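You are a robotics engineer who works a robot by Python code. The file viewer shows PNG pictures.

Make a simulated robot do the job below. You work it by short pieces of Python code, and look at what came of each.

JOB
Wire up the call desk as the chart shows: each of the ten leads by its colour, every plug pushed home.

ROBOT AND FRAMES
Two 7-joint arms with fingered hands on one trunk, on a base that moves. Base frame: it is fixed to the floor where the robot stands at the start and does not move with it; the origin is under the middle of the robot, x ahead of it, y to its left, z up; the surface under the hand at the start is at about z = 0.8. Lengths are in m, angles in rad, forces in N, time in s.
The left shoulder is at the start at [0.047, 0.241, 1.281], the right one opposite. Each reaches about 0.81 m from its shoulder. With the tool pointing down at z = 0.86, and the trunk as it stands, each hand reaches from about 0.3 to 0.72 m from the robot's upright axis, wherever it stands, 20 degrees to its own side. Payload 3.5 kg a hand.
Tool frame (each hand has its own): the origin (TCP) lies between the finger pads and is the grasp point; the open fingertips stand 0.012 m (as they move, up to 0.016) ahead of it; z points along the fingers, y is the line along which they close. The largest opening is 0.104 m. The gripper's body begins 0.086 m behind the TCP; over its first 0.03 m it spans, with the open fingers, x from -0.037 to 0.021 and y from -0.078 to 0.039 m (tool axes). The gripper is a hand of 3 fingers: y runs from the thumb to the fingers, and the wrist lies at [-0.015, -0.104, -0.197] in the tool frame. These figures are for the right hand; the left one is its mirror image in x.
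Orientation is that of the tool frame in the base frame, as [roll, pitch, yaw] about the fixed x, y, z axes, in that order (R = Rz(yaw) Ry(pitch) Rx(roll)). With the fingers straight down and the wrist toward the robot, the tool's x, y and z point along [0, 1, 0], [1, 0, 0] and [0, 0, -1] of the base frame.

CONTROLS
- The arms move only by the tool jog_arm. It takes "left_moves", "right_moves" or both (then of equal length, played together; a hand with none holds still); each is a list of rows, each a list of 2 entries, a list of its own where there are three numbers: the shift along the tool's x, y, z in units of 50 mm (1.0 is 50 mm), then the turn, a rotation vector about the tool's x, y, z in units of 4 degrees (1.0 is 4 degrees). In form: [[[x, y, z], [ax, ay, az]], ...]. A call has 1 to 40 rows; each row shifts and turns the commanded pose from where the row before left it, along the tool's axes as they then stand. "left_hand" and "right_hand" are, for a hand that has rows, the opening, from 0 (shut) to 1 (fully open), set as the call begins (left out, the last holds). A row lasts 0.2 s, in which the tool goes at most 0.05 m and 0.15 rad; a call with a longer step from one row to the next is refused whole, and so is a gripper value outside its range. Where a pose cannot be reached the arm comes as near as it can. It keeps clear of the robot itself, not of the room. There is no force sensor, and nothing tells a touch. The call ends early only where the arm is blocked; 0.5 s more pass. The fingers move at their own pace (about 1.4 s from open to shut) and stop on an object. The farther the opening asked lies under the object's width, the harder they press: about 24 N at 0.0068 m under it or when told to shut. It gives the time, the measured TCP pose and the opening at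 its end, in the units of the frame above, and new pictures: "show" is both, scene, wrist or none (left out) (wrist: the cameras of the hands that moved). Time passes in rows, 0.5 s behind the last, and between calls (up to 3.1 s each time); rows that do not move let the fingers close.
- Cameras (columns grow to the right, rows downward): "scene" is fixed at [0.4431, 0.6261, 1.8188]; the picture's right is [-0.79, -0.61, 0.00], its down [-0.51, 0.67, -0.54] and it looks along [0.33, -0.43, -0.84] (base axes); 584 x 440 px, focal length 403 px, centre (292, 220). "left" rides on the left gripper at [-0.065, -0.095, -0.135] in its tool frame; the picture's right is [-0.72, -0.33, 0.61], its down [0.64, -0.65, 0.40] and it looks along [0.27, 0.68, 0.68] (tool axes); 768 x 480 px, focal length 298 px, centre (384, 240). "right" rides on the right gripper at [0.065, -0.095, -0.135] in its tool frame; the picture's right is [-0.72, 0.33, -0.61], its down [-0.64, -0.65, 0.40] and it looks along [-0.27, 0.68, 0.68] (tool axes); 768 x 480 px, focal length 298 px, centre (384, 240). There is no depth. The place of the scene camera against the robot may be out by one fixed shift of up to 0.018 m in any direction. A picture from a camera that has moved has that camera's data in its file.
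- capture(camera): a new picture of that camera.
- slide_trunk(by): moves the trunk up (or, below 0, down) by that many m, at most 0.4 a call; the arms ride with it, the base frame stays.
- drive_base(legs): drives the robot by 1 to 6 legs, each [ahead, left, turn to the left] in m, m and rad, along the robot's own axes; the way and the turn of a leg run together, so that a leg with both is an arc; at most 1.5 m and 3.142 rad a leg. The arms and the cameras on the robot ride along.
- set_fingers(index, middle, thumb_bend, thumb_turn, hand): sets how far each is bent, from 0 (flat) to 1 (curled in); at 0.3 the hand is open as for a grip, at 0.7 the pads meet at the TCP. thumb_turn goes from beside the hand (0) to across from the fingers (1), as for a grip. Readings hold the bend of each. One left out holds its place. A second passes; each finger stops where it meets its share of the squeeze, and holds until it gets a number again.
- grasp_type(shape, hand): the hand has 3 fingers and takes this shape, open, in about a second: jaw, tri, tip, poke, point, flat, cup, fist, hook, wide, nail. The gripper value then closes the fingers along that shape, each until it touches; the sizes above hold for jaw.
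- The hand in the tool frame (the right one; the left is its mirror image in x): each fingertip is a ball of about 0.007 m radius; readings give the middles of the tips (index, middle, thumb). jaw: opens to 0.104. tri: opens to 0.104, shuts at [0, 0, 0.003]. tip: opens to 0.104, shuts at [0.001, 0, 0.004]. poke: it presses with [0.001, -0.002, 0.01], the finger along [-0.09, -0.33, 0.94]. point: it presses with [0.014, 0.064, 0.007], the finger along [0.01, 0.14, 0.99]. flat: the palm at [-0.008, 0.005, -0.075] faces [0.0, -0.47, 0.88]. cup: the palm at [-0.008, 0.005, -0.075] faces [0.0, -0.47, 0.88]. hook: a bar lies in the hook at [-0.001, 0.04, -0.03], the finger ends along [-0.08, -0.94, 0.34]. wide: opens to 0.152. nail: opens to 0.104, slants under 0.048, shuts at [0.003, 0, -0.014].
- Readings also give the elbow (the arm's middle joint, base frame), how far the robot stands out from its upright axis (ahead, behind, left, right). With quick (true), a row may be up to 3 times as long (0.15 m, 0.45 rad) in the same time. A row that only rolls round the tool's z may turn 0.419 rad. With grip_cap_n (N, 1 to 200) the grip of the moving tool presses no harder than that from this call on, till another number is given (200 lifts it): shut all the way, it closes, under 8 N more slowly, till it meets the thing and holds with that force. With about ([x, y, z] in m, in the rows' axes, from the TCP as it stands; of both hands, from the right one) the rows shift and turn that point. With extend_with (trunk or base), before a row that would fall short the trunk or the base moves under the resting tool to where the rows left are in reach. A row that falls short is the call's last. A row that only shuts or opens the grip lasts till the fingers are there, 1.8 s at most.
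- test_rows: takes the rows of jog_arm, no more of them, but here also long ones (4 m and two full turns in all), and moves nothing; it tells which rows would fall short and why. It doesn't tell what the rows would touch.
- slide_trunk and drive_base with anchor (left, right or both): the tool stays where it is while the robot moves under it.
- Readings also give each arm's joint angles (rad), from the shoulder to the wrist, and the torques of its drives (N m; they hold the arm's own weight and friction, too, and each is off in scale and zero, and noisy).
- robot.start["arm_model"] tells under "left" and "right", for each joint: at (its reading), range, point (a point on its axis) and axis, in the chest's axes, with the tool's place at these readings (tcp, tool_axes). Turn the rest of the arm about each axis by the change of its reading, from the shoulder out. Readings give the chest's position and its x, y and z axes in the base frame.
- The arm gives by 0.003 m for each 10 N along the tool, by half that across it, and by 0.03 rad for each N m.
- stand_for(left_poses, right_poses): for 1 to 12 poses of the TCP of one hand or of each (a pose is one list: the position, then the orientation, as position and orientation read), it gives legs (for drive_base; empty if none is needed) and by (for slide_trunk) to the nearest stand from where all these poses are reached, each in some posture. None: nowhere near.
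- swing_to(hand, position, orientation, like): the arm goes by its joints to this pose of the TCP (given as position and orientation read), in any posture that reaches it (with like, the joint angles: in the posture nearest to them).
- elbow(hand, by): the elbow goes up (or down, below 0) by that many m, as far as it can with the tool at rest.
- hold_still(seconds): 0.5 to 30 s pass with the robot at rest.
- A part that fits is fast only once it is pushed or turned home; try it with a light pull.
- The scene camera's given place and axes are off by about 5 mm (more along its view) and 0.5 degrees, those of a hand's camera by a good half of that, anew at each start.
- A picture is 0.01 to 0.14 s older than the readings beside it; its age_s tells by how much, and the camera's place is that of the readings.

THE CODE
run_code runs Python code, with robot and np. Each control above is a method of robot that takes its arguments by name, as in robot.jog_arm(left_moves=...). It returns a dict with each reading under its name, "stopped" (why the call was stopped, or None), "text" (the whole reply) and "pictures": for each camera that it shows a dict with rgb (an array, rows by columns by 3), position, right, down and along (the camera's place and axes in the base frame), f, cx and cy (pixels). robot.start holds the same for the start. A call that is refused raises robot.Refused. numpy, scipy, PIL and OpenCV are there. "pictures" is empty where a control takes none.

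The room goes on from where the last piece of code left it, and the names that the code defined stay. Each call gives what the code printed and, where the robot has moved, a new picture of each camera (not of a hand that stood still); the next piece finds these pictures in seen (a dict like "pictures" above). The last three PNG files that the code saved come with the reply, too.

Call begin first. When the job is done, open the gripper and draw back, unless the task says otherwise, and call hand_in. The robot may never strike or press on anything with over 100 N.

Request:
begin()

```text
The code runs in /workdir/runs/start0.
clock: 0.0
left_position: [0.3849, 0.2659, 1.0601]
left_orientation: [-3.141, -0.001, 1.57]
left_gripper_width: 0.1038
left_shape: jaw
left_bend: [0.3, 0.3, 0.3, 0.97]
left_fingertips: [[-0.0059, 0.0575, 0.0025], [0.0109, 0.0596, 0.0043], [0.0006, -0.0595, 0.0019]]
left_joint angles: [0.347, 0.538, -0.051, 2.503, 0.525, -1.993, 0.501]
left_joint torques: [5.49, 3.05, 2.36, 1.87, -0.19, 0.69, 0.06]
left_elbow: [0.1428, 0.392, 1.0348]
right_position: [0.5318, -0.1944, 1.1622]
right_orientation: [3.141, -0.001, 1.57]
right_gripper_width: 0.1036
right_shape: jaw
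right_bend: [0.3, 0.3, 0.3, 0.97]
right_fingertips: [[0.006, 0.0584, 0.003], [-0.0107, 0.0588, 0.0043], [-0.0003, -0.0592, 0.0024]]
right_joint angles: [1.126, 0.459, -0.548, 1.869, 0.634, -1.939, 0.665]
right_joint torques: [12.07, 0.95, 3.54, 1.83, -0.26, 0.36, -0.1]
right_elbow: [0.2981, -0.3631, 1.1644]
trunk travel left (down, up): [-0.377, 0.378]
robot x, y, heading: [-0.0005, -0.0, -0.002]
stands out: [0.609, 0.24, 0.463, 0.433]
chest position: [0.0273, -0.0005, 1.2825]
chest axes: [[0.9972, 0.0, -0.0744], [0.0, 1.0, 0.0], [0.0744, 0.0, 0.9972]]
at 0 s; pictures: scene, right, left
```

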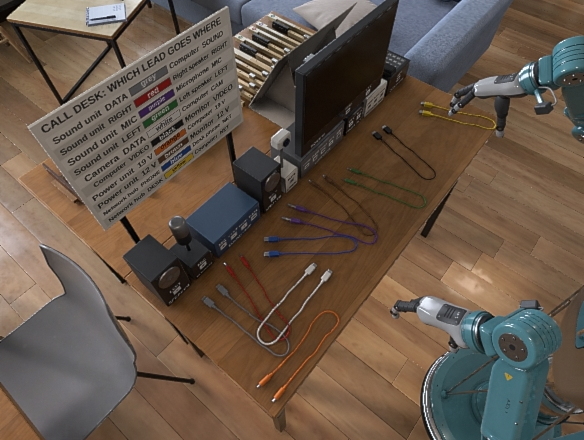

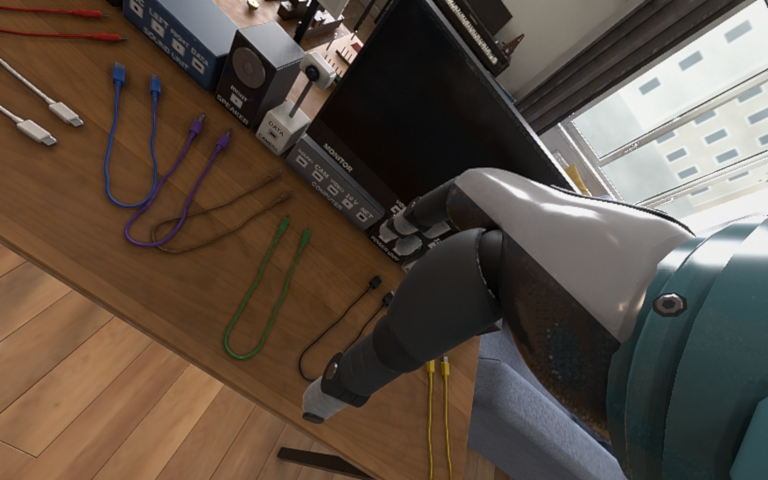

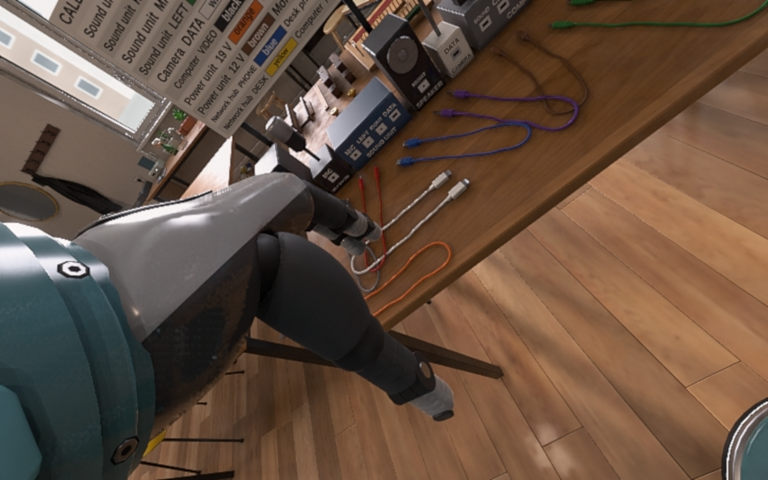

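```python
from PIL import Image
import cv2, os, json
print(robot.start.keys())
for k,v in robot.start.items():
    if k not in ('pictures','text'): print(k, v)
for c,p in robot.start['pictures'].items():
    print(c, {k:v for k,v in p.items() if k!='rgb'}, p['rgb'].shape)
def save(img,name,box=None,s=3):
    a=img if isinstance(img,np.ndarray) else img['rgb']
    if box is not None: a=a[box[1]:box[3],box[0]:box[2]]
    a=cv2.resize(a,None,fx=s,fy=s,interpolation=cv2.INTER_CUBIC)
    Image.fromarray(a).save(name)
P=robot.start['pictures']
save(P['scene'],'a.png',(10,0,270,240),5)
save(P['scene'],'b.png',(110,30,510,430),3)
save(P['right'],'c.png',(0,0,480,400),3)
print(os.getcwd(), os.listdir('.'))
```

```text
dict_keys(['stopped', 'text', 'clock', 'left_position', 'left_orientation', 'left_gripper_width', 'left_shape', 'left_bend', 'left_fingertips', 'left_joint angles', 'left_joint torques', 'left_elbow', 'right_position', 'right_orientation', 'right_gripper_width', 'right_shape', 'right_bend', 'right_fingertips', 'right_joint angles', 'right_joint torques', 'right_elbow', 'trunk travel left (down, up)', 'robot x, y, heading', 'stands out', 'chest position', 'chest axes', 'pictures', 'arm_model'])
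stopped None
clock 0.0
left_position [0.3849, 0.2659, 1.0601]
left_orientation [-3.141, -0.001, 1.57]
left_gripper_width 0.1038
left_shape jaw
left_bend [0.3, 0.3, 0.3, 0.97]
left_fingertips [[-0.0059, 0.0575, 0.0025], [0.0109, 0.0596, 0.0043], [0.0006, -0.0595, 0.0019]]
left_joint angles [0.347, 0.538, -0.051, 2.503, 0.525, -1.993, 0.501]
left_joint torques [5.49, 3.05, 2.36, 1.87, -0.19, 0.69, 0.06]
left_elbow [0.1428, 0.392, 1.0348]
right_position [0.5318, -0.1944, 1.1622]
right_orientation [3.141, -0.001, 1.57]
right_gripper_width 0.1036
right_shape jaw
right_bend [0.3, 0.3, 0.3, 0.97]
right_fingertips [[0.006, 0.0584, 0.003], [-0.0107, 0.0588, 0.0043], [-0.0003, -0.0592, 0.0024]]
right_joint angles [1.126, 0.459, -0.548, 1.869, 0.634, -1.939, 0.665]
right_joint torques [12.07, 0.95, 3.54, 1.83, -0.26, 0.36, -0.1]
right_elbow [0.2981, -0.3631, 1.1644]
trunk travel left (down, up) [-0.377, 0.378]
robot x, y, heading [-0.0005, -0.0, -0.002]
stands out [0.609, 0.24, 0.463, 0.433]
chest position [0.0273, -0.0005, 1.2825]
chest axes [[0.9972, 0.0, -0.0744], [0.0, 1.0, 0.0], [0.0744, 0.0, 0.9972]]
arm_model {'left': {'at': [0.34662, 0.53739, -0.05131, 2.5035, 0.52552, -1.99404, 0.50021], 'range': [[-1.15192, 2.96706], [-0.40143, 2.56563], [-2.56563, 2.56563], [0.03491, 2.51327], [-2.86234, 2.86234], [-2.00713, 2.00713], [-3.00197, 3.00197]], 'point': [[0.02, 0.1735, 0.0], [0.02, 0.2405, 0.0], [0.0464, 0.2868, -0.0731], [0.1353, 0.3937, -0.2346], [0.1916, 0.3624, -0.1667], [0.2541, 0.2796, -0.0083], [0.2904, 0.2796, -0.0497]], 'axis': [[0.0, -1.0, 0.0], [0.9405, 0.0, 0.3398], [-0.2919, -0.5119, 0.8079], [0.1255, -0.8579, -0.4983], [-0.3304, 0.4374, -0.8364], [-0.3606, -0.8774, -0.3164], [-0.6596, 0.0001, 0.7516]], 'slides': [False, False, False, False, False, False, False],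 'tcp': [0.373, 0.2645, -0.1973], 'tool_axes': [[0.0001, 1.0, 0.0], [0.9972, -0.0001, 0.0744], [0.0744, 0.0, -0.9972]]}, 'right': {'at': [1.12486, 0.45902, -0.54751, 1.86872, 0.63425, -1.93976, 0.66514], 'range': [[-1.15192, 2.96706], [-0.40143, 2.56563], [-2.56563, 2.56563], [0.03491, 2.51327], [-2.86234, 2.86234], [-2.00713, 2.00713], [-3.00197, 3.00197]], 'point': [[0.02, -0.1735, 0.0], [0.02, -0.2405, 0.0], [0.0932, -0.2806, -0.035], [0.2805, -0.3607, -0.0973], [0.3355, -0.3177, -0.035], [0.3949, -0.2086, 0.1079], [0.4311, -0.2086, 0.0665]], 'axis': [[0.0, -1.0, 0.0], [-0.4313, 0.0, -0.9022], [0.8088, -0.4431, -0.3866], [-0.1168, -0.7655, 0.6328], [0.3135, 0.5761, 0.7548], [0.4644, -0.7864, 0.4073], [0.6595, 0.0, -0.7517]], 'slides': [False, False, False, False, False, False, False], 'tcp': [0.5137, -0.1935, -0.0811], 'tool_axes': [[-0.0006, 1.0, -0.0005], [0.9972, 0.0006, 0.0743], [0.0743, -0.0004, -0.9972]]}}
scene {'position': array([0.4431, 0.6261, 1.8188]), 'right': array([-0.7925, -0.6099,  0.    ]), 'down': array([-0.5136,  0.6673, -0.5395]), 'along': array([ 0.329 , -0.4275, -0.842 ]), 'f': 403.4, 'cx': 292.0, 'cy': 220.0, 'age_s': 0.059} (440, 584, 3)
right {'position': array([ 0.4382, -0.1294,  1.299 ]), 'right': array([ 0.3269, -0.7179,  0.6147]), 'down': array([-0.6525, -0.6419, -0.4028]), 'along': array([ 0.6836, -0.2695, -0.6782]), 'f': 298.5, 'cx': 384.0, 'cy': 240.0, 'age_s': 0.041} (480, 768, 3)
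left {'position': array([0.2885, 0.1988, 1.193 ]), 'right': array([-0.327 , -0.7184, -0.6141]), 'down': array([-0.6519,  0.6418, -0.4036]), 'along': array([ 0.684 ,  0.2683, -0.6782]), 'f': 298.5, 'cx': 384.0, 'cy': 240.0, 'age_s': 0.046} (480, 768, 3)
/workdir/runs/start0 ['now.json', '.link', '.new', 'a.png', '.mark', 'c.png', '.shown', 'printed.txt', 'pics', 'b.png']
at 0 s; pictures: a.png, b.png, c.png
```

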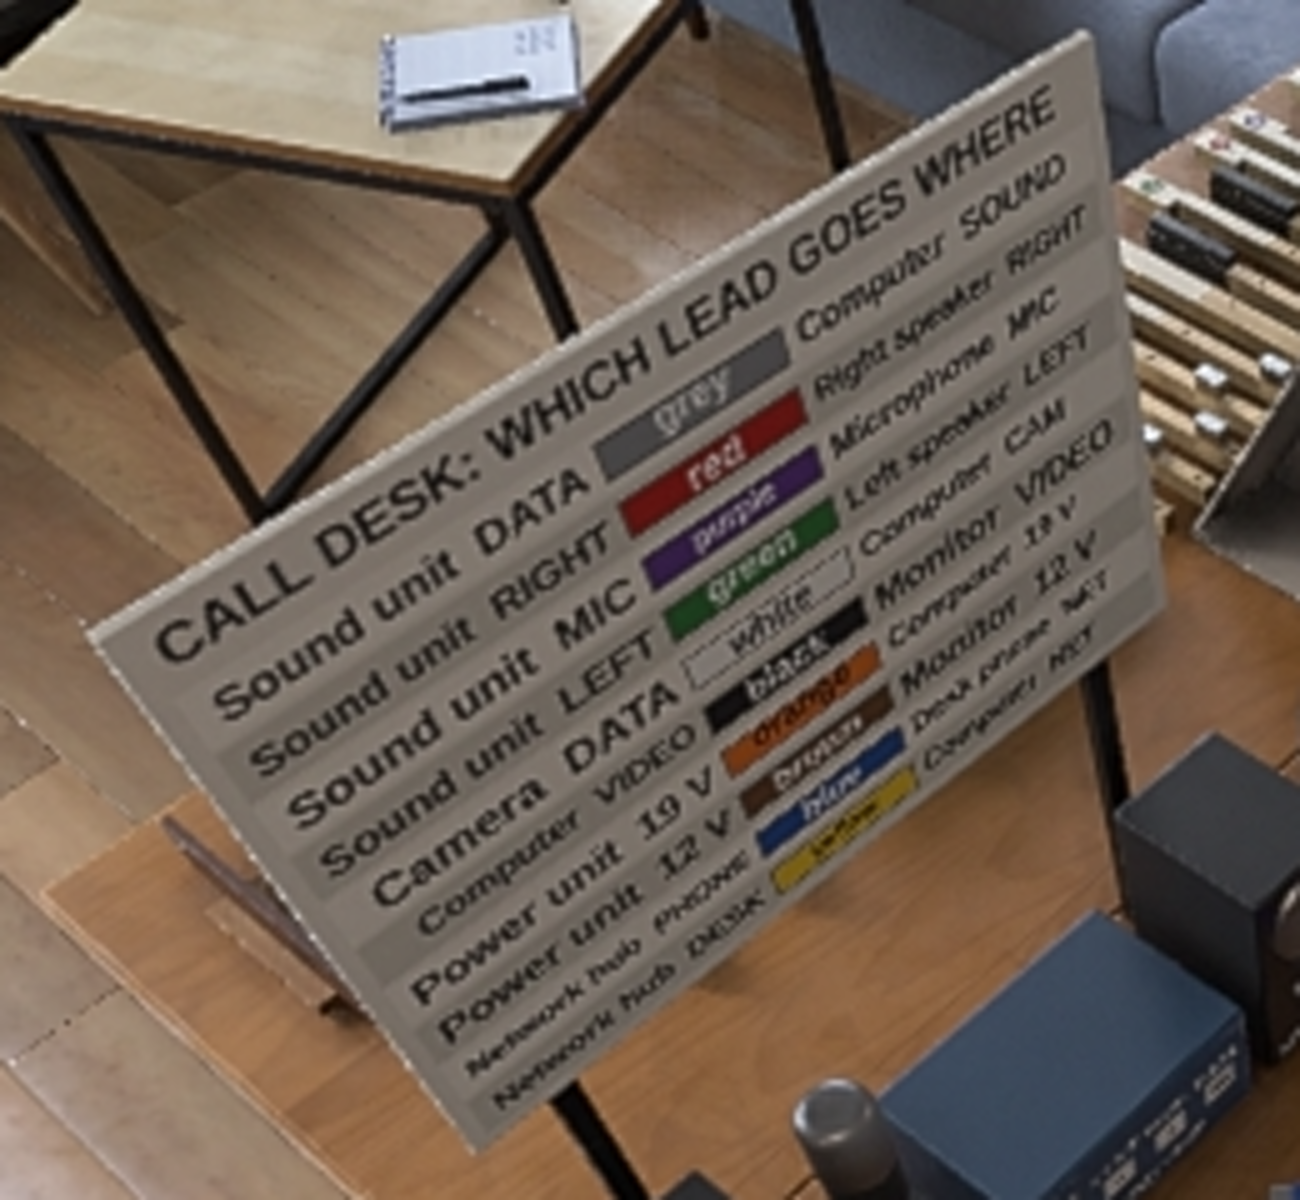

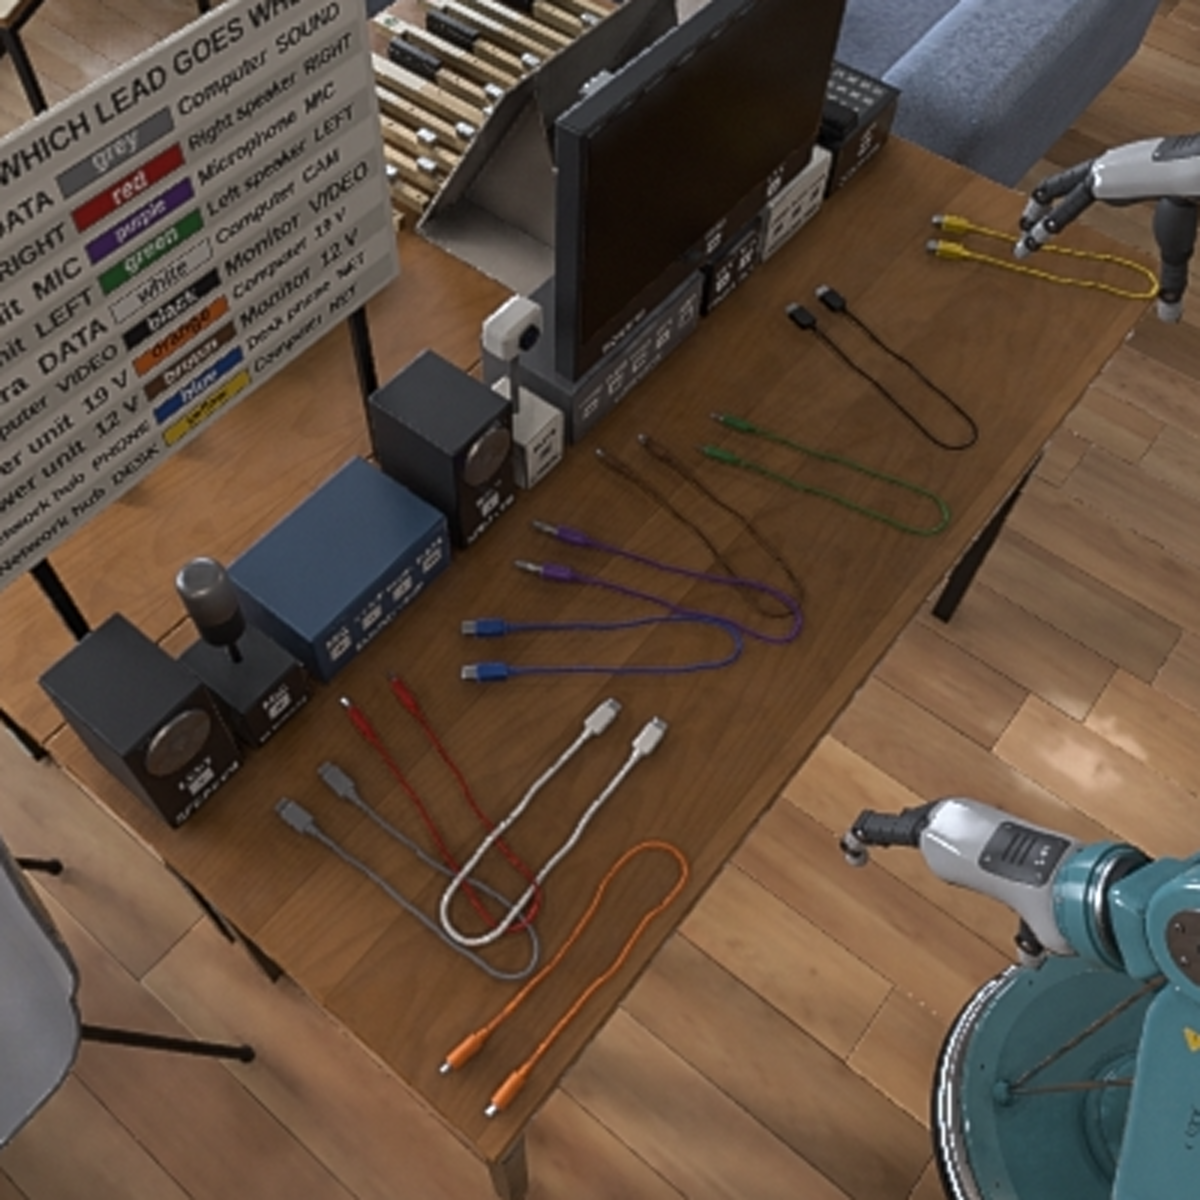

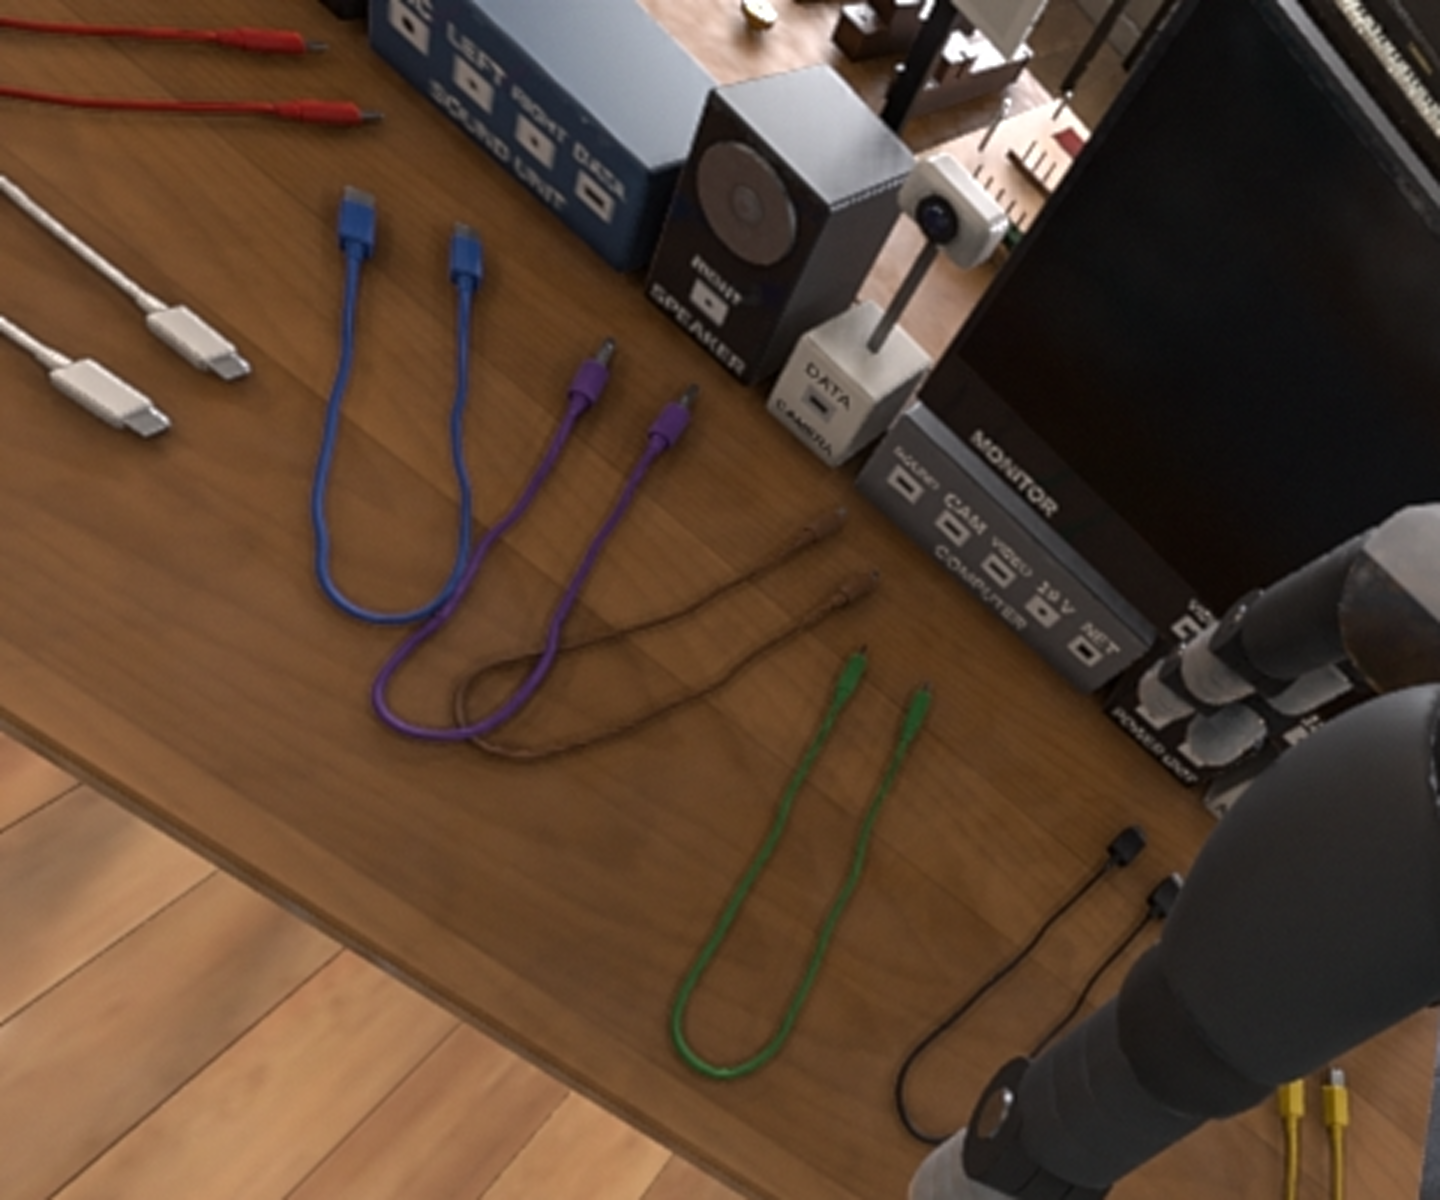

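```python
import time
from scipy.spatial.transform import Rotation as Rot
np.set_printoptions(precision=4, suppress=True, linewidth=150)
def ray(p,u,v):
    d=p['along']+p['right']*(u-p['cx'])/p['f']+p['down']*(v-p['cy'])/p['f']
    return np.array(p['position']), d/np.linalg.norm(d)
def onz(p,u,v,z=0.8):
    o,d=ray(p,u,v); return o+d*(z-o[2])/d[2]
def onx(p,u,v,x):
    o,d=ray(p,u,v); return o+d*(x-o[0])/d[0]
def proj(p,X):
    d=np.asarray(X)-p['position']
    z=d@p['along']
    return np.stack([p['cx']+p['f']*(d@p['right'])/z, p['cy']+p['f']*(d@p['down'])/z],-1)
def tri(obs):
    A=np.zeros((3,3));b=np.zeros(3);rs=[]
    for p,u,v in obs:
        o,d=ray(p,u,v);M=np.eye(3)-np.outer(d,d);A+=M;b+=M@o;rs.append((o,M))
    X=np.linalg.solve(A,b)
    return X,[float(np.linalg.norm(M@(X-o))) for o,M in rs]
S,Rr,L=P['scene'],P['right'],P['left']
print('blue1',tri([(S,110+487/3,30+672/3),(Rr,357/3,228/3),(L,406,161)]))
print('blue2',tri([(S,110+487/3,30+627/3),(Rr,466/3,262/3),(L,412,144)]))
print('white',tri([(S,110+650/3,30+737/3),(Rr,100/3,390/3),(L,457,190)]))
print('camera DATA',tri([(S,110+547/3,30+452/3),(Rr,818/3,403/3),(L,455,57)]))
for n,(u,v) in dict(cornerFL=(275,417),cornerBL=(123,283),cornerFR=(497,132),spkL=(168,306),su_l=(220,257),su_r=(260,215),comp_l=(300,179),comp_r=(342,137),phone_r=(405,82)).items():
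    print(n,onz(S,u,v))
```

```text
blue1 (array([0.8161, 0.2306, 0.7988]), [0.0027494416686296604, 0.0022364338471693324, 0.003980992421711156])
blue2 (array([0.847 , 0.1949, 0.7988]), [0.00036498459413861174, 0.0017227164232304303, 0.0016959995451870187])
white (array([0.6544, 0.1932, 0.8006]), [0.0018975450827241603, 0.0011224026660469847, 0.0024884551397590963])
camera DATA (array([0.9189, 0.0101, 0.8319]), [0.0026284156357249803, 0.003222530411634552, 0.003141277052535781])
cornerFL [0.5459 0.5561 0.8   ]
cornerBL [1.0819 0.5516 0.8   ]
cornerFR [ 0.497  -0.6159  0.8   ]
spkL [0.9361 0.522  0.8   ]
su_l [0.9269 0.3319 0.8   ]
su_r [0.9288 0.1536 0.8   ]
comp_l [ 0.9161 -0.0306  0.8   ]
comp_r [ 0.912  -0.2664  0.8   ]
phone_r [ 0.8812 -0.6549  0.8   ]
at 0 s; pictures: none, as the robot has not moved
```

```python
ST={'r':robot.start}
def upd(r):
    ST['r']=r
    if r.get('stopped'): print('STOPPED:',r['stopped'])
    return r
def pose(h,r=None):
    r=r or ST['r']
    return np.array(r[h+'_position']), Rot.from_euler('xyz',r[h+'_orientation']).as_matrix()
def eul(R): return Rot.from_matrix(R).as_euler('xyz')
def rows_between(p0,R0,p1,R1,step=0.03,astep=0.12,n=None):
    rv=Rot.from_matrix(R0.T@R1).as_rotvec()
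    if n is None: n=max(1,int(np.ceil(np.linalg.norm(p1-p0)/step)),int(np.ceil(np.linalg.norm(rv)/astep)))
    rows=[];R=R0.copy();dR=Rot.from_rotvec(rv/n).as_matrix()
    for i in range(n):
        rows.append([list(R.T@(p1-p0)/n/0.05),list(rv/n/np.radians(4))]);R=R@dR
    return rows
def show(h=None):
    r=ST['r']
    for hh in ([h] if h else ['left','right']):
        print(hh,'p',r[hh+'_position'],'o',r[hh+'_orientation'],'w',r[hh+'_gripper_width'],'q',r[hh+'_joint angles'],'elb',r[hh+'_elbow'])
    print('base',r['robot x, y, heading'],'chest',r['chest position'],'t',r['clock'])
r=upd(robot.drive_base(legs=[[0.15,0,0]]))
print(r['text'])
```

```text
clock: 1.7
left_position: [0.5316, 0.2631, 1.0582]
left_orientation: [-3.141, -0.001, 1.569]
left_gripper_width: 0.1038
left_shape: jaw
left_bend: [0.3, 0.3, 0.3, 0.97]
left_fingertips: [[-0.0059, 0.0575, 0.0025], [0.0109, 0.0596, 0.0043], [0.0006, -0.0595, 0.0019]]
left_joint angles: [0.347, 0.538, -0.051, 2.503, 0.525, -1.993, 0.501]
left_joint torques: [5.54, 3.14, 2.41, 1.83, -0.15, 0.61, 0.04]
left_elbow: [0.2918, 0.3928, 1.0388]
right_position: [0.6789, -0.1941, 1.1633]
right_orientation: [3.141, -0.001, 1.568]
right_gripper_width: 0.1036
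right_shape: jaw
right_bend: [0.3, 0.3, 0.3, 0.97]
right_fingertips: [[0.006, 0.0584, 0.003], [-0.0107, 0.0588, 0.0043], [-0.0003, -0.0592, 0.0024]]
right_joint angles: [1.124, 0.459, -0.548, 1.869, 0.634, -1.939, 0.665]
right_joint torques: [11.84, 1.51, 3.57, 1.67, -0.23, 0.31, -0.09]
right_elbow: [0.4454, -0.362, 1.164]
trunk travel left (down, up): [-0.377, 0.378]
robot x, y, heading: [0.1445, 0.0012, 0.001]
stands out: [0.61, 0.24, 0.463, 0.433]
chest position: [0.1741, -0.0002, 1.2834]
chest axes: [[0.9972, -0.0019, -0.075], [0.0019, 1.0, 0.0], [0.075, -0.0001, 0.9972]]
at 2 s; pictures: scene, right, left
```

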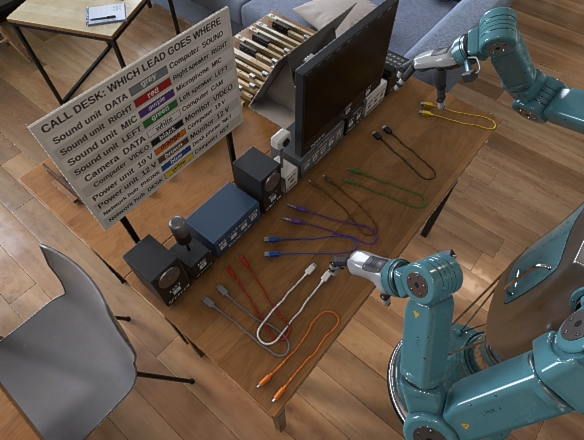

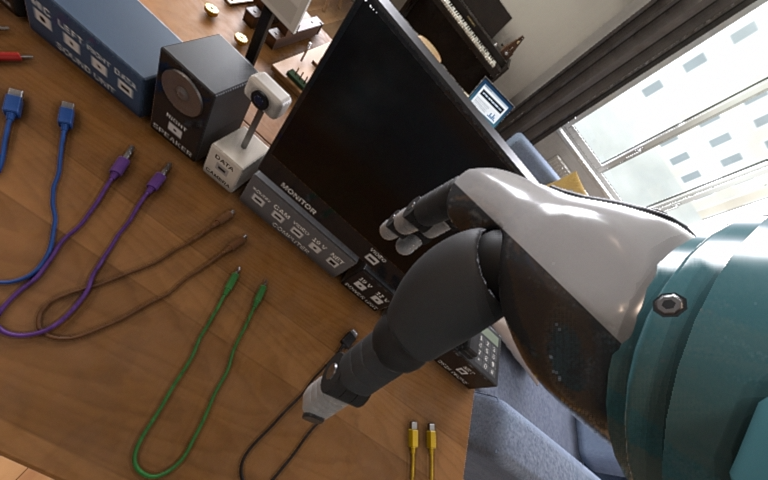

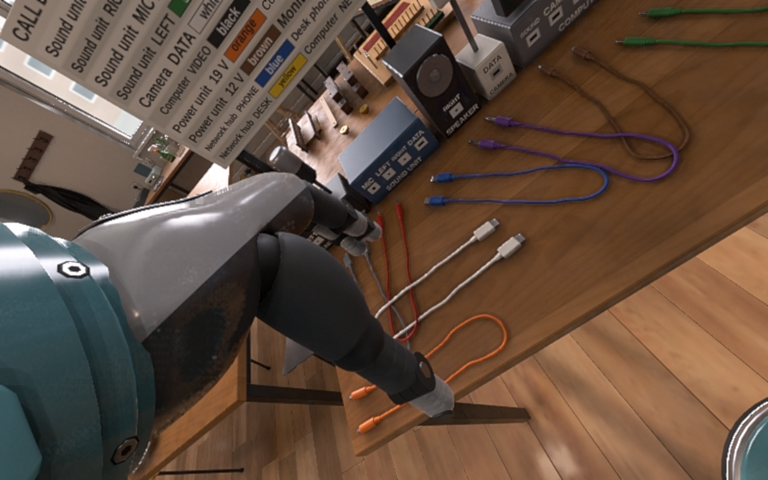

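```python
AM=robot.start['arm_model']
def fk_chest(h,q,pts=False):
    m=AM[h];T=np.eye(4);out=[]
    for i in range(7):
        a=np.array(m['axis'][i]);a/=np.linalg.norm(a);p=np.array(m['point'][i])
        out.append(T[:3,:3]@p+T[:3,3])
        Ri=Rot.from_rotvec(a*(q[i]-m['at'][i])).as_matrix()
        Ti=np.eye(4);Ti[:3,:3]=Ri;Ti[:3,3]=p-Ri@p;T=T@Ti
    R0=np.array(m['tool_axes']).T
    p=T[:3,:3]@np.array(m['tcp'])+T[:3,3];R=T[:3,:3]@R0
    return (p,R,np.array(out)) if pts else (p,R)
def chest(r=None):
    r=r or ST['r'];C=np.array(r['chest axes']).T
    return np.array(r['chest position']),C
def fk(h,q,ch=None):
    c,C=ch or chest();p,R,pts=fk_chest(h,q,True);return c+C@p,C@R,c+pts@C.T
for h in ('left','right'):
    p,R,pts=fk(h,ST['r'][h+'_joint angles']);print(h,p,pose(h)[0],eul(R))
def Rtool(h,tilt,yaw=0,flip=False,roll=0):
    # plug axis points along base +x turned by yaw; fingers lean forward by tilt
    a=np.radians(tilt);z=np.array([np.sin(a),0,-np.cos(a)])
    y=np.array([0,1.,0]) if (h=='right')!=flip else np.array([0,-1.,0])
    R=np.stack([np.cross(y,z),y,z],1)
    return Rot.from_euler('z',yaw,degrees=True).as_matrix()@Rot.from_euler('x',roll,degrees=True).as_matrix()@R
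for h,y in (('right',-0.1),('left',0.25)):
  for tilt in (15,30,45):
    R=Rtool(h,tilt);p=np.array([0.88,y,0.83])
    try:
        r=robot.stand_for(**{h+'_poses':[list(p)+list(eul(R))]});print(h,tilt,r['text'])
    except Exception as e: print(e)
p0,R0=pose('right')
r=robot.test_rows(right_moves=rows_between(p0,R0,np.array([0.75,-0.15,0.92]),Rtool('right',35),step=0.05,astep=0.15));print(r)
```

```text
left [0.5321 0.2639 1.0589] [0.5316 0.2631 1.0582] [3.1409 0.0002 1.5702]
right [ 0.6799 -0.1945  1.1636] [ 0.6789 -0.1941  1.1633] [-3.1408  0.0006  1.5701]
right 15 legs: [[0.15, 0.0, 0.0]]
by: -0.2
right 30 legs: [[0.15, 0.0, 0.0]]
by: -0.1
right 45 legs: []
by: -0.3
left 15 legs: [[0.15, 0.0, 0.0]]
by: -0.2
left 30 legs: [[0.15, 0.075, 0.0]]
by: -0.1
left 45 legs: []
by: -0.3
{'stopped': None, 'text': 'every row is in reach\nright fingertips at the last pose, as now bent (base frame): [[0.747, -0.092, 0.914], [0.761, -0.091, 0.923], [0.751, -0.209, 0.918]]', 'every row is in reach': '', 'right fingertips at the last pose, as now bent (base frame)': [[0.747, -0.092, 0.914], [0.761, -0.091, 0.923], [0.751, -0.209, 0.918]], 'pictures': {}}
at 2 s; pictures: scene
```

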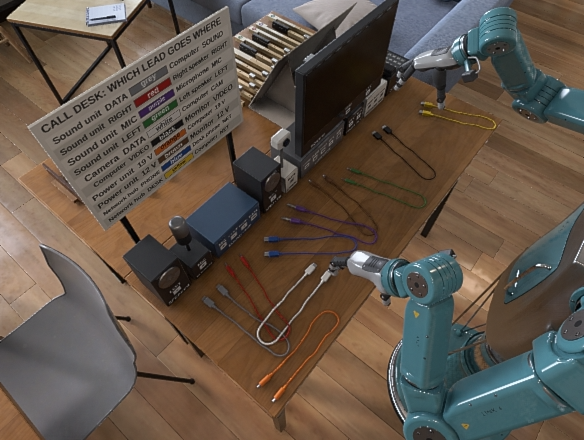

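```python
CMD={h:pose(h) for h in ('left','right')}
def sync(h=None):
    for hh in ([h] if h else ['left','right']): CMD[hh]=pose(hh)
def go(h,p=None,R=None,step=0.03,astep=0.1,grip=None,n=None,showp=None,pad=0,**kw):
    p0,R0=CMD[h]
    p=p0 if p is None else np.array(p,float);R=R0 if R is None else R
    rows=rows_between(p0,R0,p,R,step,astep,n)+[[[0,0,0],[0,0,0]]]*pad
    r=None
    for i in range(0,len(rows),40):
        a={h+'_moves':rows[i:i+40]};a.update(kw)
        if grip is not None:a[h+'_hand']=grip
        if showp:a['show']=showp
        r=upd(robot.jog_arm(**a))
        if r.get('stopped'):break
    pm,Rm=pose(h)
    e=pm-p;ea=np.degrees(Rot.from_matrix(Rm@R.T).as_rotvec())
    if r.get('stopped') or np.linalg.norm(e)>0.012 or np.linalg.norm(ea)>4:
        print('OFF',h,e,ea);print(r['text'][:400]);sync(h)
    else: CMD[h]=(p,R)
    return r
def err(h):
    p,R=CMD[h];pm,Rm=pose(h);pf,Rf,_=fk(h,ST['r'][h+'_joint angles'])
    print(h,'cmd',p,'err mm',np.round((pm-p)*1e3,1),'fk',np.round((pf-p)*1e3,1),'ang',np.round(np.degrees(Rot.from_matrix(Rm@R.T).as_rotvec()),2),'w',ST['r'][h+'_gripper_width'])
def cap(c):
    r=robot.capture(camera=c);return r['pictures'][c]
r=go('right',[0.73,-0.15,0.93],Rtool('right',35));err('right');show()
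r=robot.capture(camera='right');print(r.keys(), r['text'])
```

```text
right cmd [ 0.73 -0.15  0.93] err mm [ 1.9 -0.6  0. ] fk [1.7 0.1 1. ] ang [ 0.07  0.05 -0.04] w 0.1036
left p [0.5316, 0.2632, 1.0585] o [-3.141, -0.001, 1.569] w 0.1038 q [0.351, 0.538, -0.051, 2.505, 0.527, -1.998, 0.501] elb [0.293, 0.3929, 1.0381]
right p [0.7319, -0.1506, 0.93] o [3.14, 0.61, 3.14] w 0.1036 q [0.857, 0.611, -0.918, 1.449, 1.264, -0.798, -1.295] elb [0.3922, -0.3908, 1.1076]
base [0.145, 0.0012, 0.001] chest [0.1746, -0.0002, 1.2828] t 5.4
dict_keys(['stopped', 'text', 'taken', 'pictures']) taken
at 5 s; pictures: scene, right
```

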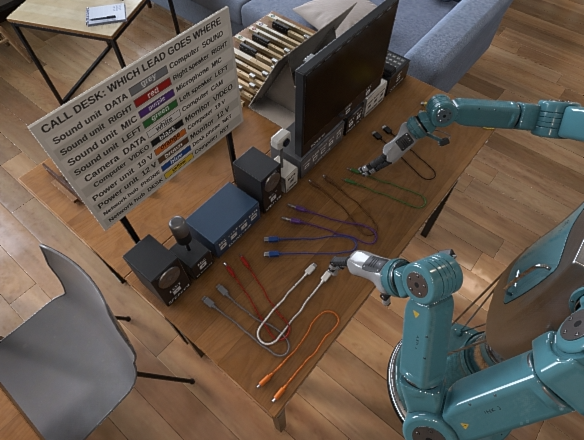

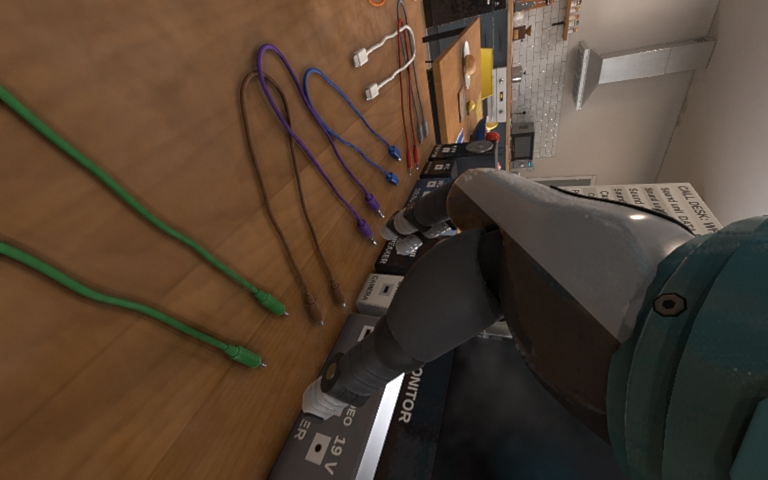

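```python
Z=[[[0,0,0],[0,0,0]]]
def grip(h,val,n=1,**kw):
    return upd(robot.jog_arm(**{h+'_moves':Z*n,h+'_hand':val},**kw))
ims=[]
for shape in ('jaw','tri','tip','nail'):
    r=upd(robot.grasp_type(shape=shape,hand='right'))
    for g in (0.35,0.2,0.1,0):
        r=grip('right',g)
        print(shape,g,r['right_gripper_width'],r['right_bend'],r['right_fingertips'])
        if g==0.1: ims.append(cap('right')['rgb'][170:400,290:520])
im=np.vstack([np.hstack(ims[:2]),np.hstack(ims[2:])]);save(im,'a.png',s=2.5)
```

```text
jaw 0.35 0.0354 [0.56, 0.56, 0.56, 1.0] [[0.006, 0.0247, 0.0035], [-0.011, 0.0257, 0.0039], [-0.0005, -0.0265, 0.0031]]
jaw 0.2 0.0181 [0.62, 0.62, 0.63, 1.0] [[0.0051, 0.0167, 0.0037], [-0.0113, 0.0163, 0.0037], [0.0005, -0.0183, 0.0023]]
jaw 0.1 0.0105 [0.7, 0.68, 0.66, 1.0] [[0.0055, 0.0089, 0.0021], [-0.0105, 0.0116, 0.0031], [0.0005, -0.0057, 0.0007]]
jaw 0 0.0002 [0.71, 0.71, 0.7, 1.0] [[0.0049, 0.0043, 0.0035], [-0.0111, 0.0039, 0.0025], [-0.002, -0.0026, 0.0019]]
tri 0.35 0.0344 [0.58, 0.59, 0.58, 1.0] [[0.0082, 0.0222, 0.0026], [-0.0091, 0.022, 0.0033], [-0.0002, -0.0202, 0.0027]]
tri 0.2 0.0199 [0.63, 0.63, 0.63, 1.0] [[0.0088, 0.0159, 0.0038], [-0.0093, 0.0157, 0.0036], [0.0006, -0.0157, 0.0018]]
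tri 0.1 0.0091 [0.67, 0.67, 0.67, 1.0] [[0.008, 0.011, 0.0038], [-0.009, 0.011, 0.0037], [0.0003, -0.0106, 0.0031]]
tri 0 0.0 [0.71, 0.71, 0.7, 1.0] [[0.0092, 0.0018, 0.0043], [-0.0087, 0.0022, 0.0029], [0.0002, -0.0038, 0.0026]]
tip 0.35 0.0346 [0.56, 0.93, 0.57, 1.0] [[0.0001, 0.0253, 0.004], [-0.0095, -0.0035, -0.0471], [0.0005, -0.0255, 0.0029]]
tip 0.2 0.0221 [0.61, 0.93, 0.61, 1.0] [[-0.0004, 0.0178, 0.0043], [-0.0096, -0.0026, -0.046], [0.0004, -0.0188, 0.0026]]
tip 0.1 0.0083 [0.66, 0.93, 0.66, 1.0] [[0.0012, 0.011, 0.0047], [-0.0093, -0.0043, -0.0465], [-0.0006, -0.0132, 0.003]]
tip 0 0.0 [0.7, 0.94, 0.7, 1.0] [[0.0025, 0.0026, 0.0043], [-0.0092, -0.0039, -0.049], [-0.0004, -0.0071, 0.0025]]
nail 0.35 0.0356 [0.68, 0.93, 0.46, 1.0] [[0.0022, 0.0234, -0.0142], [-0.0088, -0.004, -0.0472], [0.0009, -0.0257, -0.0154]]
nail 0.2 0.021 [0.73, 0.93, 0.5, 1.0] [[0.0026, 0.0153, -0.0137], [-0.0097, -0.0038, -0.0484], [0.0028, -0.0182, -0.0149]]
nail 0.1 0.0096 [0.74, 0.93, 0.5, 1.0] [[0.0038, 0.0124, -0.0142], [-0.0097, -0.0038, -0.0484], [0.0031, -0.0114, -0.0148]]
nail 0 0.0001 [0.76, 0.93, 0.5, 1.0] [[0.0043, 0.0053, -0.0144], [-0.009, -0.0042, -0.0469], [0.0027, -0.0073, -0.0153]]
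at 31 s; pictures: scene, right, a.png
```

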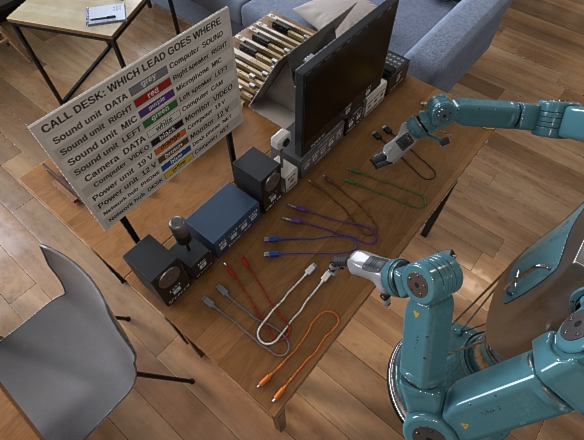

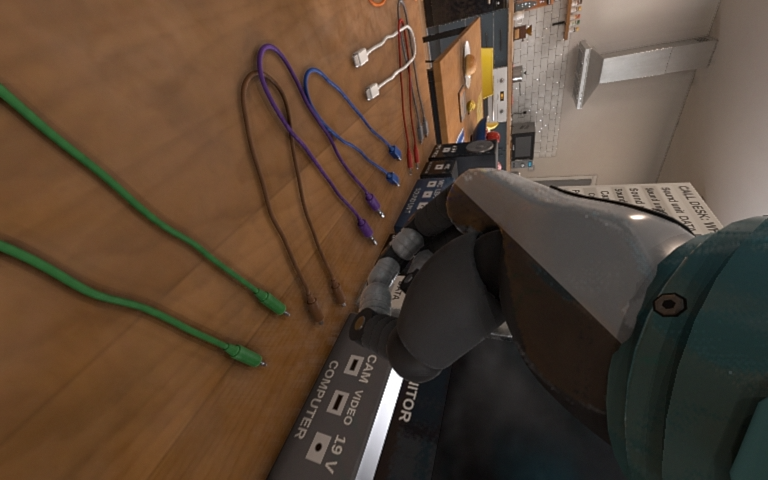

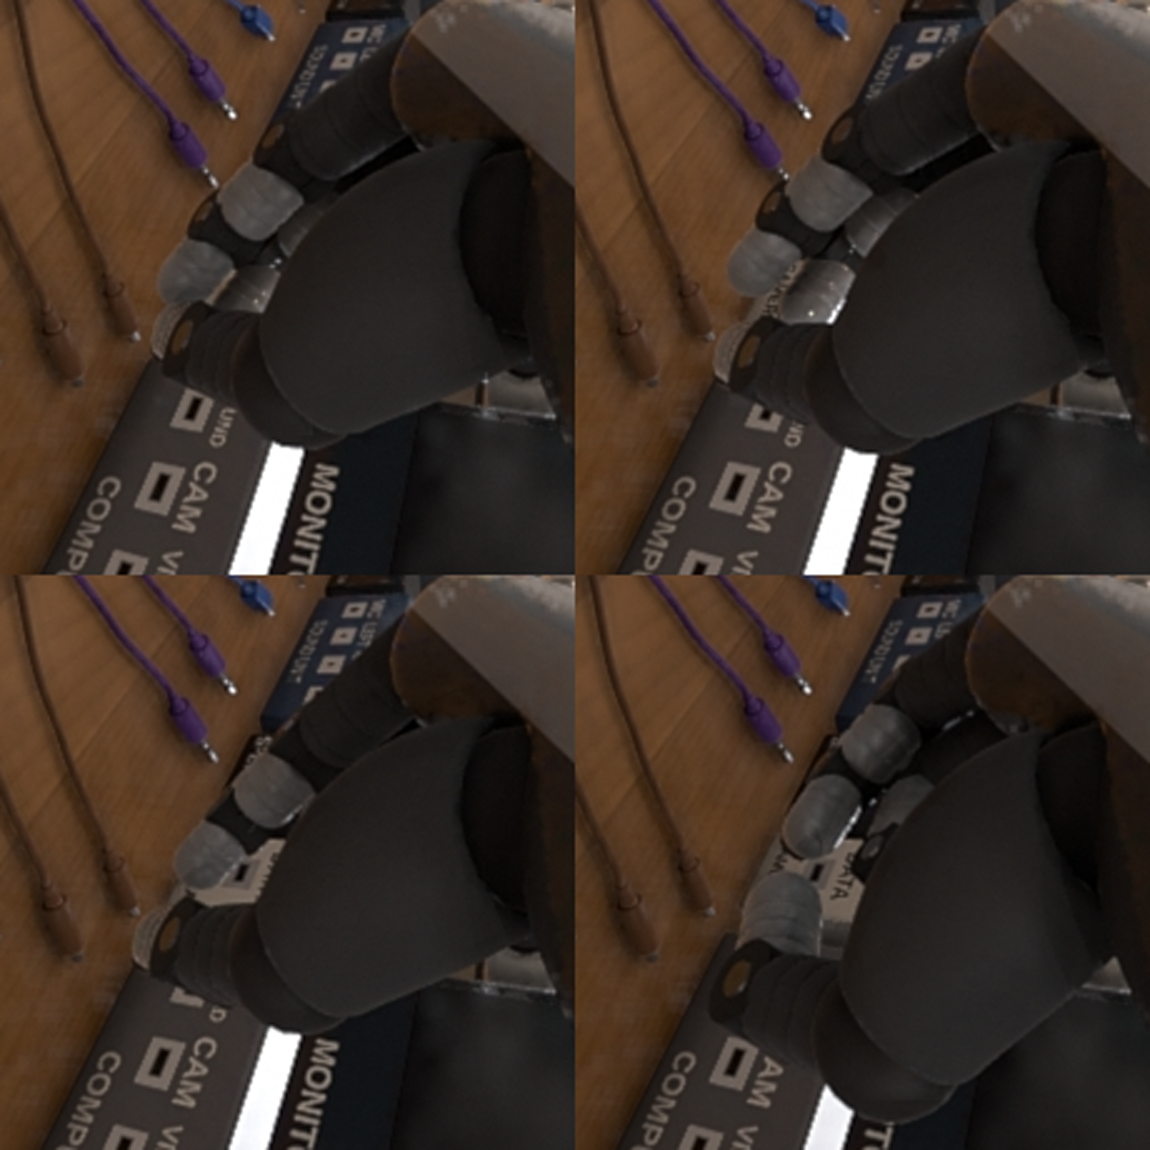

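```python
from PIL import ImageDraw, ImageFont
try: FONT=ImageFont.truetype('DejaVuSans.ttf',13)
except: FONT=ImageFont.load_default()
def warp(p,O,ex,ey,w,h,res,interp=cv2.INTER_CUBIC):
    U,V=np.meshgrid(np.arange(w)+0.0,np.arange(h)+0.0)
    X=np.array(O)+U[...,None]*res*np.array(ex)+V[...,None]*res*np.array(ey)
    uv=(proj(p,X)-0.5).astype(np.float32)
    bad=((X-p['position'])@p['along'])<0.01
    uv[bad]=-10
    return cv2.remap(p['rgb'],uv[...,0],uv[...,1],interp)
def gam(a,g=0.7): return (255*(a/255.)**g).astype(np.uint8)
def front(p,y0,y1,z0=0.79,z1=0.92,x=0.92,res=0.00025,tick=0.02,g=0.7):
    w=int((y0-y1)/res);h=int((z1-z0)/res)
    a=gam(warp(p,[x,y0,z1],[0,-1,0],[0,0,-1],w,h,res),g)
    im=Image.fromarray(a);d=ImageDraw.Draw(im)
    for y in np.arange(np.ceil(y1/tick)*tick,y0,tick):
        u=(y0-y)/res;d.line([u,h-8,u,h],fill='yellow');d.text((u-14,h-22),'%.3f'%y,fill='yellow',font=FONT)
    for z in np.arange(np.ceil(z0/tick)*tick,z1,tick):
        v=(z1-z)/res;d.line([0,v,8,v],fill='yellow');d.text((10,v-7),'%.3f'%z,fill='yellow',font=FONT)
    return np.array(im)
def top(p,x0,x1,y0,y1,z=0.805,res=0.0005,tick=0.05,g=0.8):
    # up = +x, left=+y ; x0>x1, y0>y1
    w=int((y0-y1)/res);h=int((x0-x1)/res)
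    a=gam(warp(p,[x0,y0,z],[0,-1,0],[-1,0,0],w,h,res),g)
    im=Image.fromarray(a);d=ImageDraw.Draw(im)
    for y in np.arange(np.ceil(y1/tick)*tick,y0,tick):
        u=(y0-y)/res;d.line([u,h-8,u,h],fill='yellow');d.text((u-14,h-22),'%.2f'%y,fill='yellow',font=FONT)
    for x in np.arange(np.ceil(x1/tick)*tick,x0,tick):
        v=(x0-x)/res;d.line([0,v,8,v],fill='yellow');d.text((10,v-7),'%.2f'%x,fill='yellow',font=FONT)
    return np.array(im)
def put(a,n): Image.fromarray(a).save(n)
LOG=[]
def snap(c,tag=''):
    p=dict(cap(c));p['cam']=c;p['tag']=tag;p['r']={k:v for k,v in ST['r'].items() if k not in('pictures','text')}
    if c!='scene':p['cmd']=CMD[c]
    p['id']=len(LOG);LOG.append(p);return p
r=upd(robot.slide_trunk(by=-0.0)) if False else None
Rs=Rtool('right',45,yaw=-35)
p0,R0=CMD['right']
print(robot.test_rows(right_moves=rows_between(p0,R0,np.array([0.83,-0.25,0.87]),Rs,step=0.05,astep=0.15))['text'])
print(robot.stand_for(right_poses=[[0.86,y,0.85]+list(eul(Rs)) for y in (-0.1,-0.3,-0.5)])['text'])
p=snap('right');put(front(p,-0.02,-0.28,z1=0.9),'a.png')
```

```text
every row is in reach
right fingertips at the last pose, as now bent (base frame): [[0.822, -0.24, 0.877], [0.806, -0.238, 0.91], [0.816, -0.249, 0.879]]
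legs: [[0.075, 0.0, 0.0]]
by: -0.2
at 31 s; pictures: scene, a.png
```

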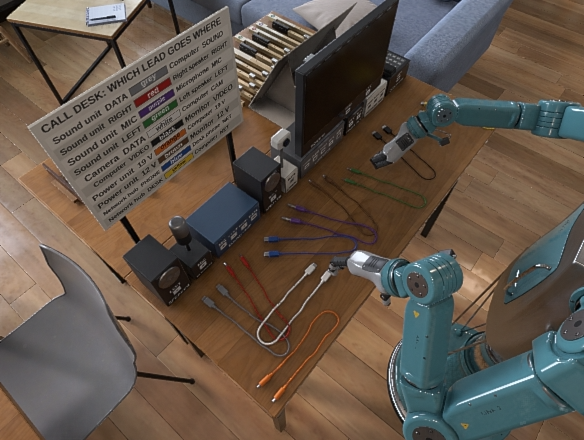

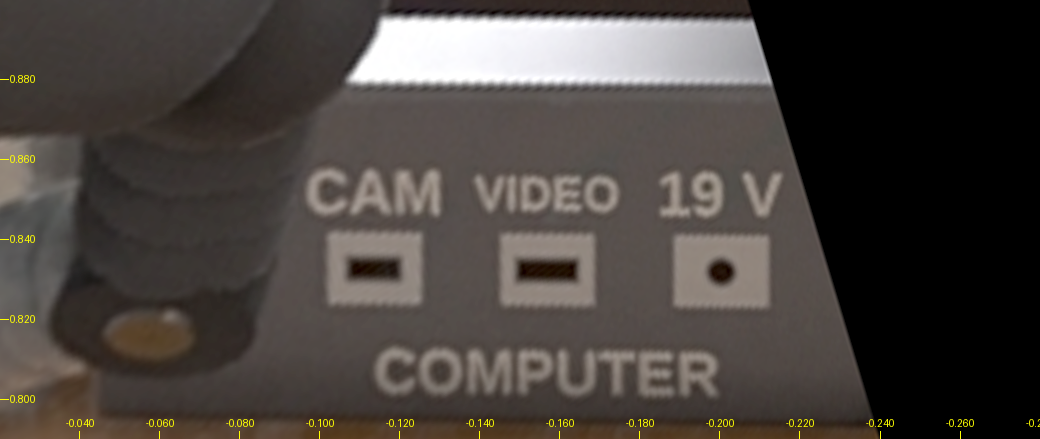

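```python
r=upd(robot.slide_trunk(by=-0.12,anchor='both'));print(r['text']);err('right');err('left')
```

```text
clock: 31.8
left_position: [0.5313, 0.2641, 1.0579]
left_orientation: [-3.141, -0.001, 1.569]
left_gripper_width: 0.1038
left_shape: jaw
left_bend: [0.3, 0.3, 0.3, 0.97]
left_fingertips: [[-0.0059, 0.0575, 0.0025], [0.0109, 0.0596, 0.0043], [0.0006, -0.0595, 0.0019]]
left_joint angles: [0.386, 0.572, -0.063, 2.508, 0.569, -2.007, 0.543]
left_joint torques: [5.17, 3.49, 2.71, 1.66, -0.24, 0.79, 0.01]
left_elbow: [0.2999, 0.4033, 1.0389]
left hand out of reach, approached as far as the arm can: row 1
right_position: [0.7308, -0.1494, 0.9302]
right_orientation: [-3.139, 0.609, 3.138]
right_gripper_width: 0.0001
right_shape: nail
right_bend: [0.77, 0.99, 0.51, 1.0]
right_fingertips: [[0.0051, 0.0031, -0.0139], [-0.0092, -0.0042, -0.0562], [0.0015, -0.0067, -0.015]]
right_joint angles: [0.867, 0.623, -0.915, 1.475, 1.257, -0.813, -1.269]
right_joint torques: [10.85, 1.78, 4.59, 2.6, 0.35, 0.48, -0.12]
right_elbow: [0.3896, -0.3985, 1.1038]
trunk travel left (down, up): [-0.366, 0.388]
robot x, y, heading: [0.145, 0.0012, 0.001]
stands out: [0.589, 0.24, 0.473, 0.476]
chest position: [0.1751, 0.0001, 1.2744]
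chest axes: [[0.9969, -0.0019, -0.0791], [0.0019, 1.0, 0.0], [0.0791, -0.0001, 0.9969]]
right cmd [ 0.73 -0.15  0.93] err mm [0.8 0.6 0.2] fk [ 0.2 -0.5 -0.2] ang [-0.12  0.11 -0.29] w 0.0001
left cmd [0.5316 0.2631 1.0582] err mm [-0.3  1.  -0.3] fk [1.1 1.2 0.3] ang [0. 0. 0.] w 0.1038
at 32 s; pictures: scene
```

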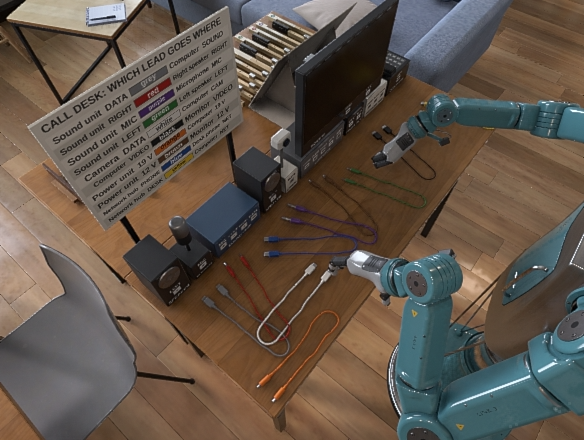

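```python
r=upd(robot.grasp_type(shape='nail',hand='left'))
sync()
r=go('left',[0.72,0.2,0.97],Rtool('left',35),grip=0.05);err('left')
r=upd(robot.slide_trunk(by=-0.12,anchor='both'));print(r['text']);err('right');err('left')
```

```text
left cmd [0.72 0.2  0.97] err mm [ 1.  -0.2 -1. ] fk [ 1.5 -1.2  0.3] ang [ 0.12  0.28 -0.03] w 0.0055
clock: 39.2
left_position: [0.7213, 0.1994, 0.9706]
left_orientation: [-3.141, -0.61, 0.0]
left_gripper_width: 0.0055
left_shape: nail
left_bend: [0.75, 0.93, 0.5, 1.0]
left_fingertips: [[-0.0031, 0.0094, -0.0139], [0.0088, -0.0037, -0.0471], [-0.0028, -0.0111, -0.0155]]
left_joint angles: [0.979, 0.75, -0.51, 1.85, 1.306, -1.283, -1.079]
left_joint torques: [8.46, 2.36, 4.68, 1.59, 0.17, 0.91, 0.02]
left_elbow: [0.4138, 0.4341, 1.0062]
right_position: [0.7307, -0.1513, 0.9309]
right_orientation: [-3.141, 0.608, 3.139]
right_gripper_width: 0.0001
right_shape: nail
right_bend: [0.77, 1.0, 0.51, 1.0]
right_fingertips: [[0.0051, 0.0031, -0.0139], [-0.0097, -0.0015, -0.059], [0.0015, -0.0067, -0.015]]
right_joint angles: [1.086, 0.74, -0.82, 1.81, 1.241, -1.063, -0.974]
right_joint torques: [10.53, 1.86, 5.01, 1.62, 0.19, 0.55, -0.1]
right_elbow: [0.4267, -0.4294, 1.0201]
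trunk travel left (down, up): [-0.246, 0.508]
robot x, y, heading: [0.145, 0.0012, 0.001]
stands out: [0.589, 0.24, 0.514, 0.506]
chest position: [0.209, 0.0003, 1.1523]
chest axes: [[0.9847, -0.0019, -0.1744], [0.0019, 1.0, 0.0], [0.1744, -0.0003, 0.9847]]
right cmd [ 0.7308 -0.1491  0.9298] err mm [-0.1 -2.2  1.1] fk [-0.7 -0.5  1.6] ang [ 0.   -0.    0.11] w 0.0001
left cmd [0.72 0.2  0.97] err mm [ 1.3 -0.6  0.6] fk [ 0.  -1.3  1.3] ang [0.03 0.05 0.02] w 0.0055
at 39 s; pictures: scene, left
```

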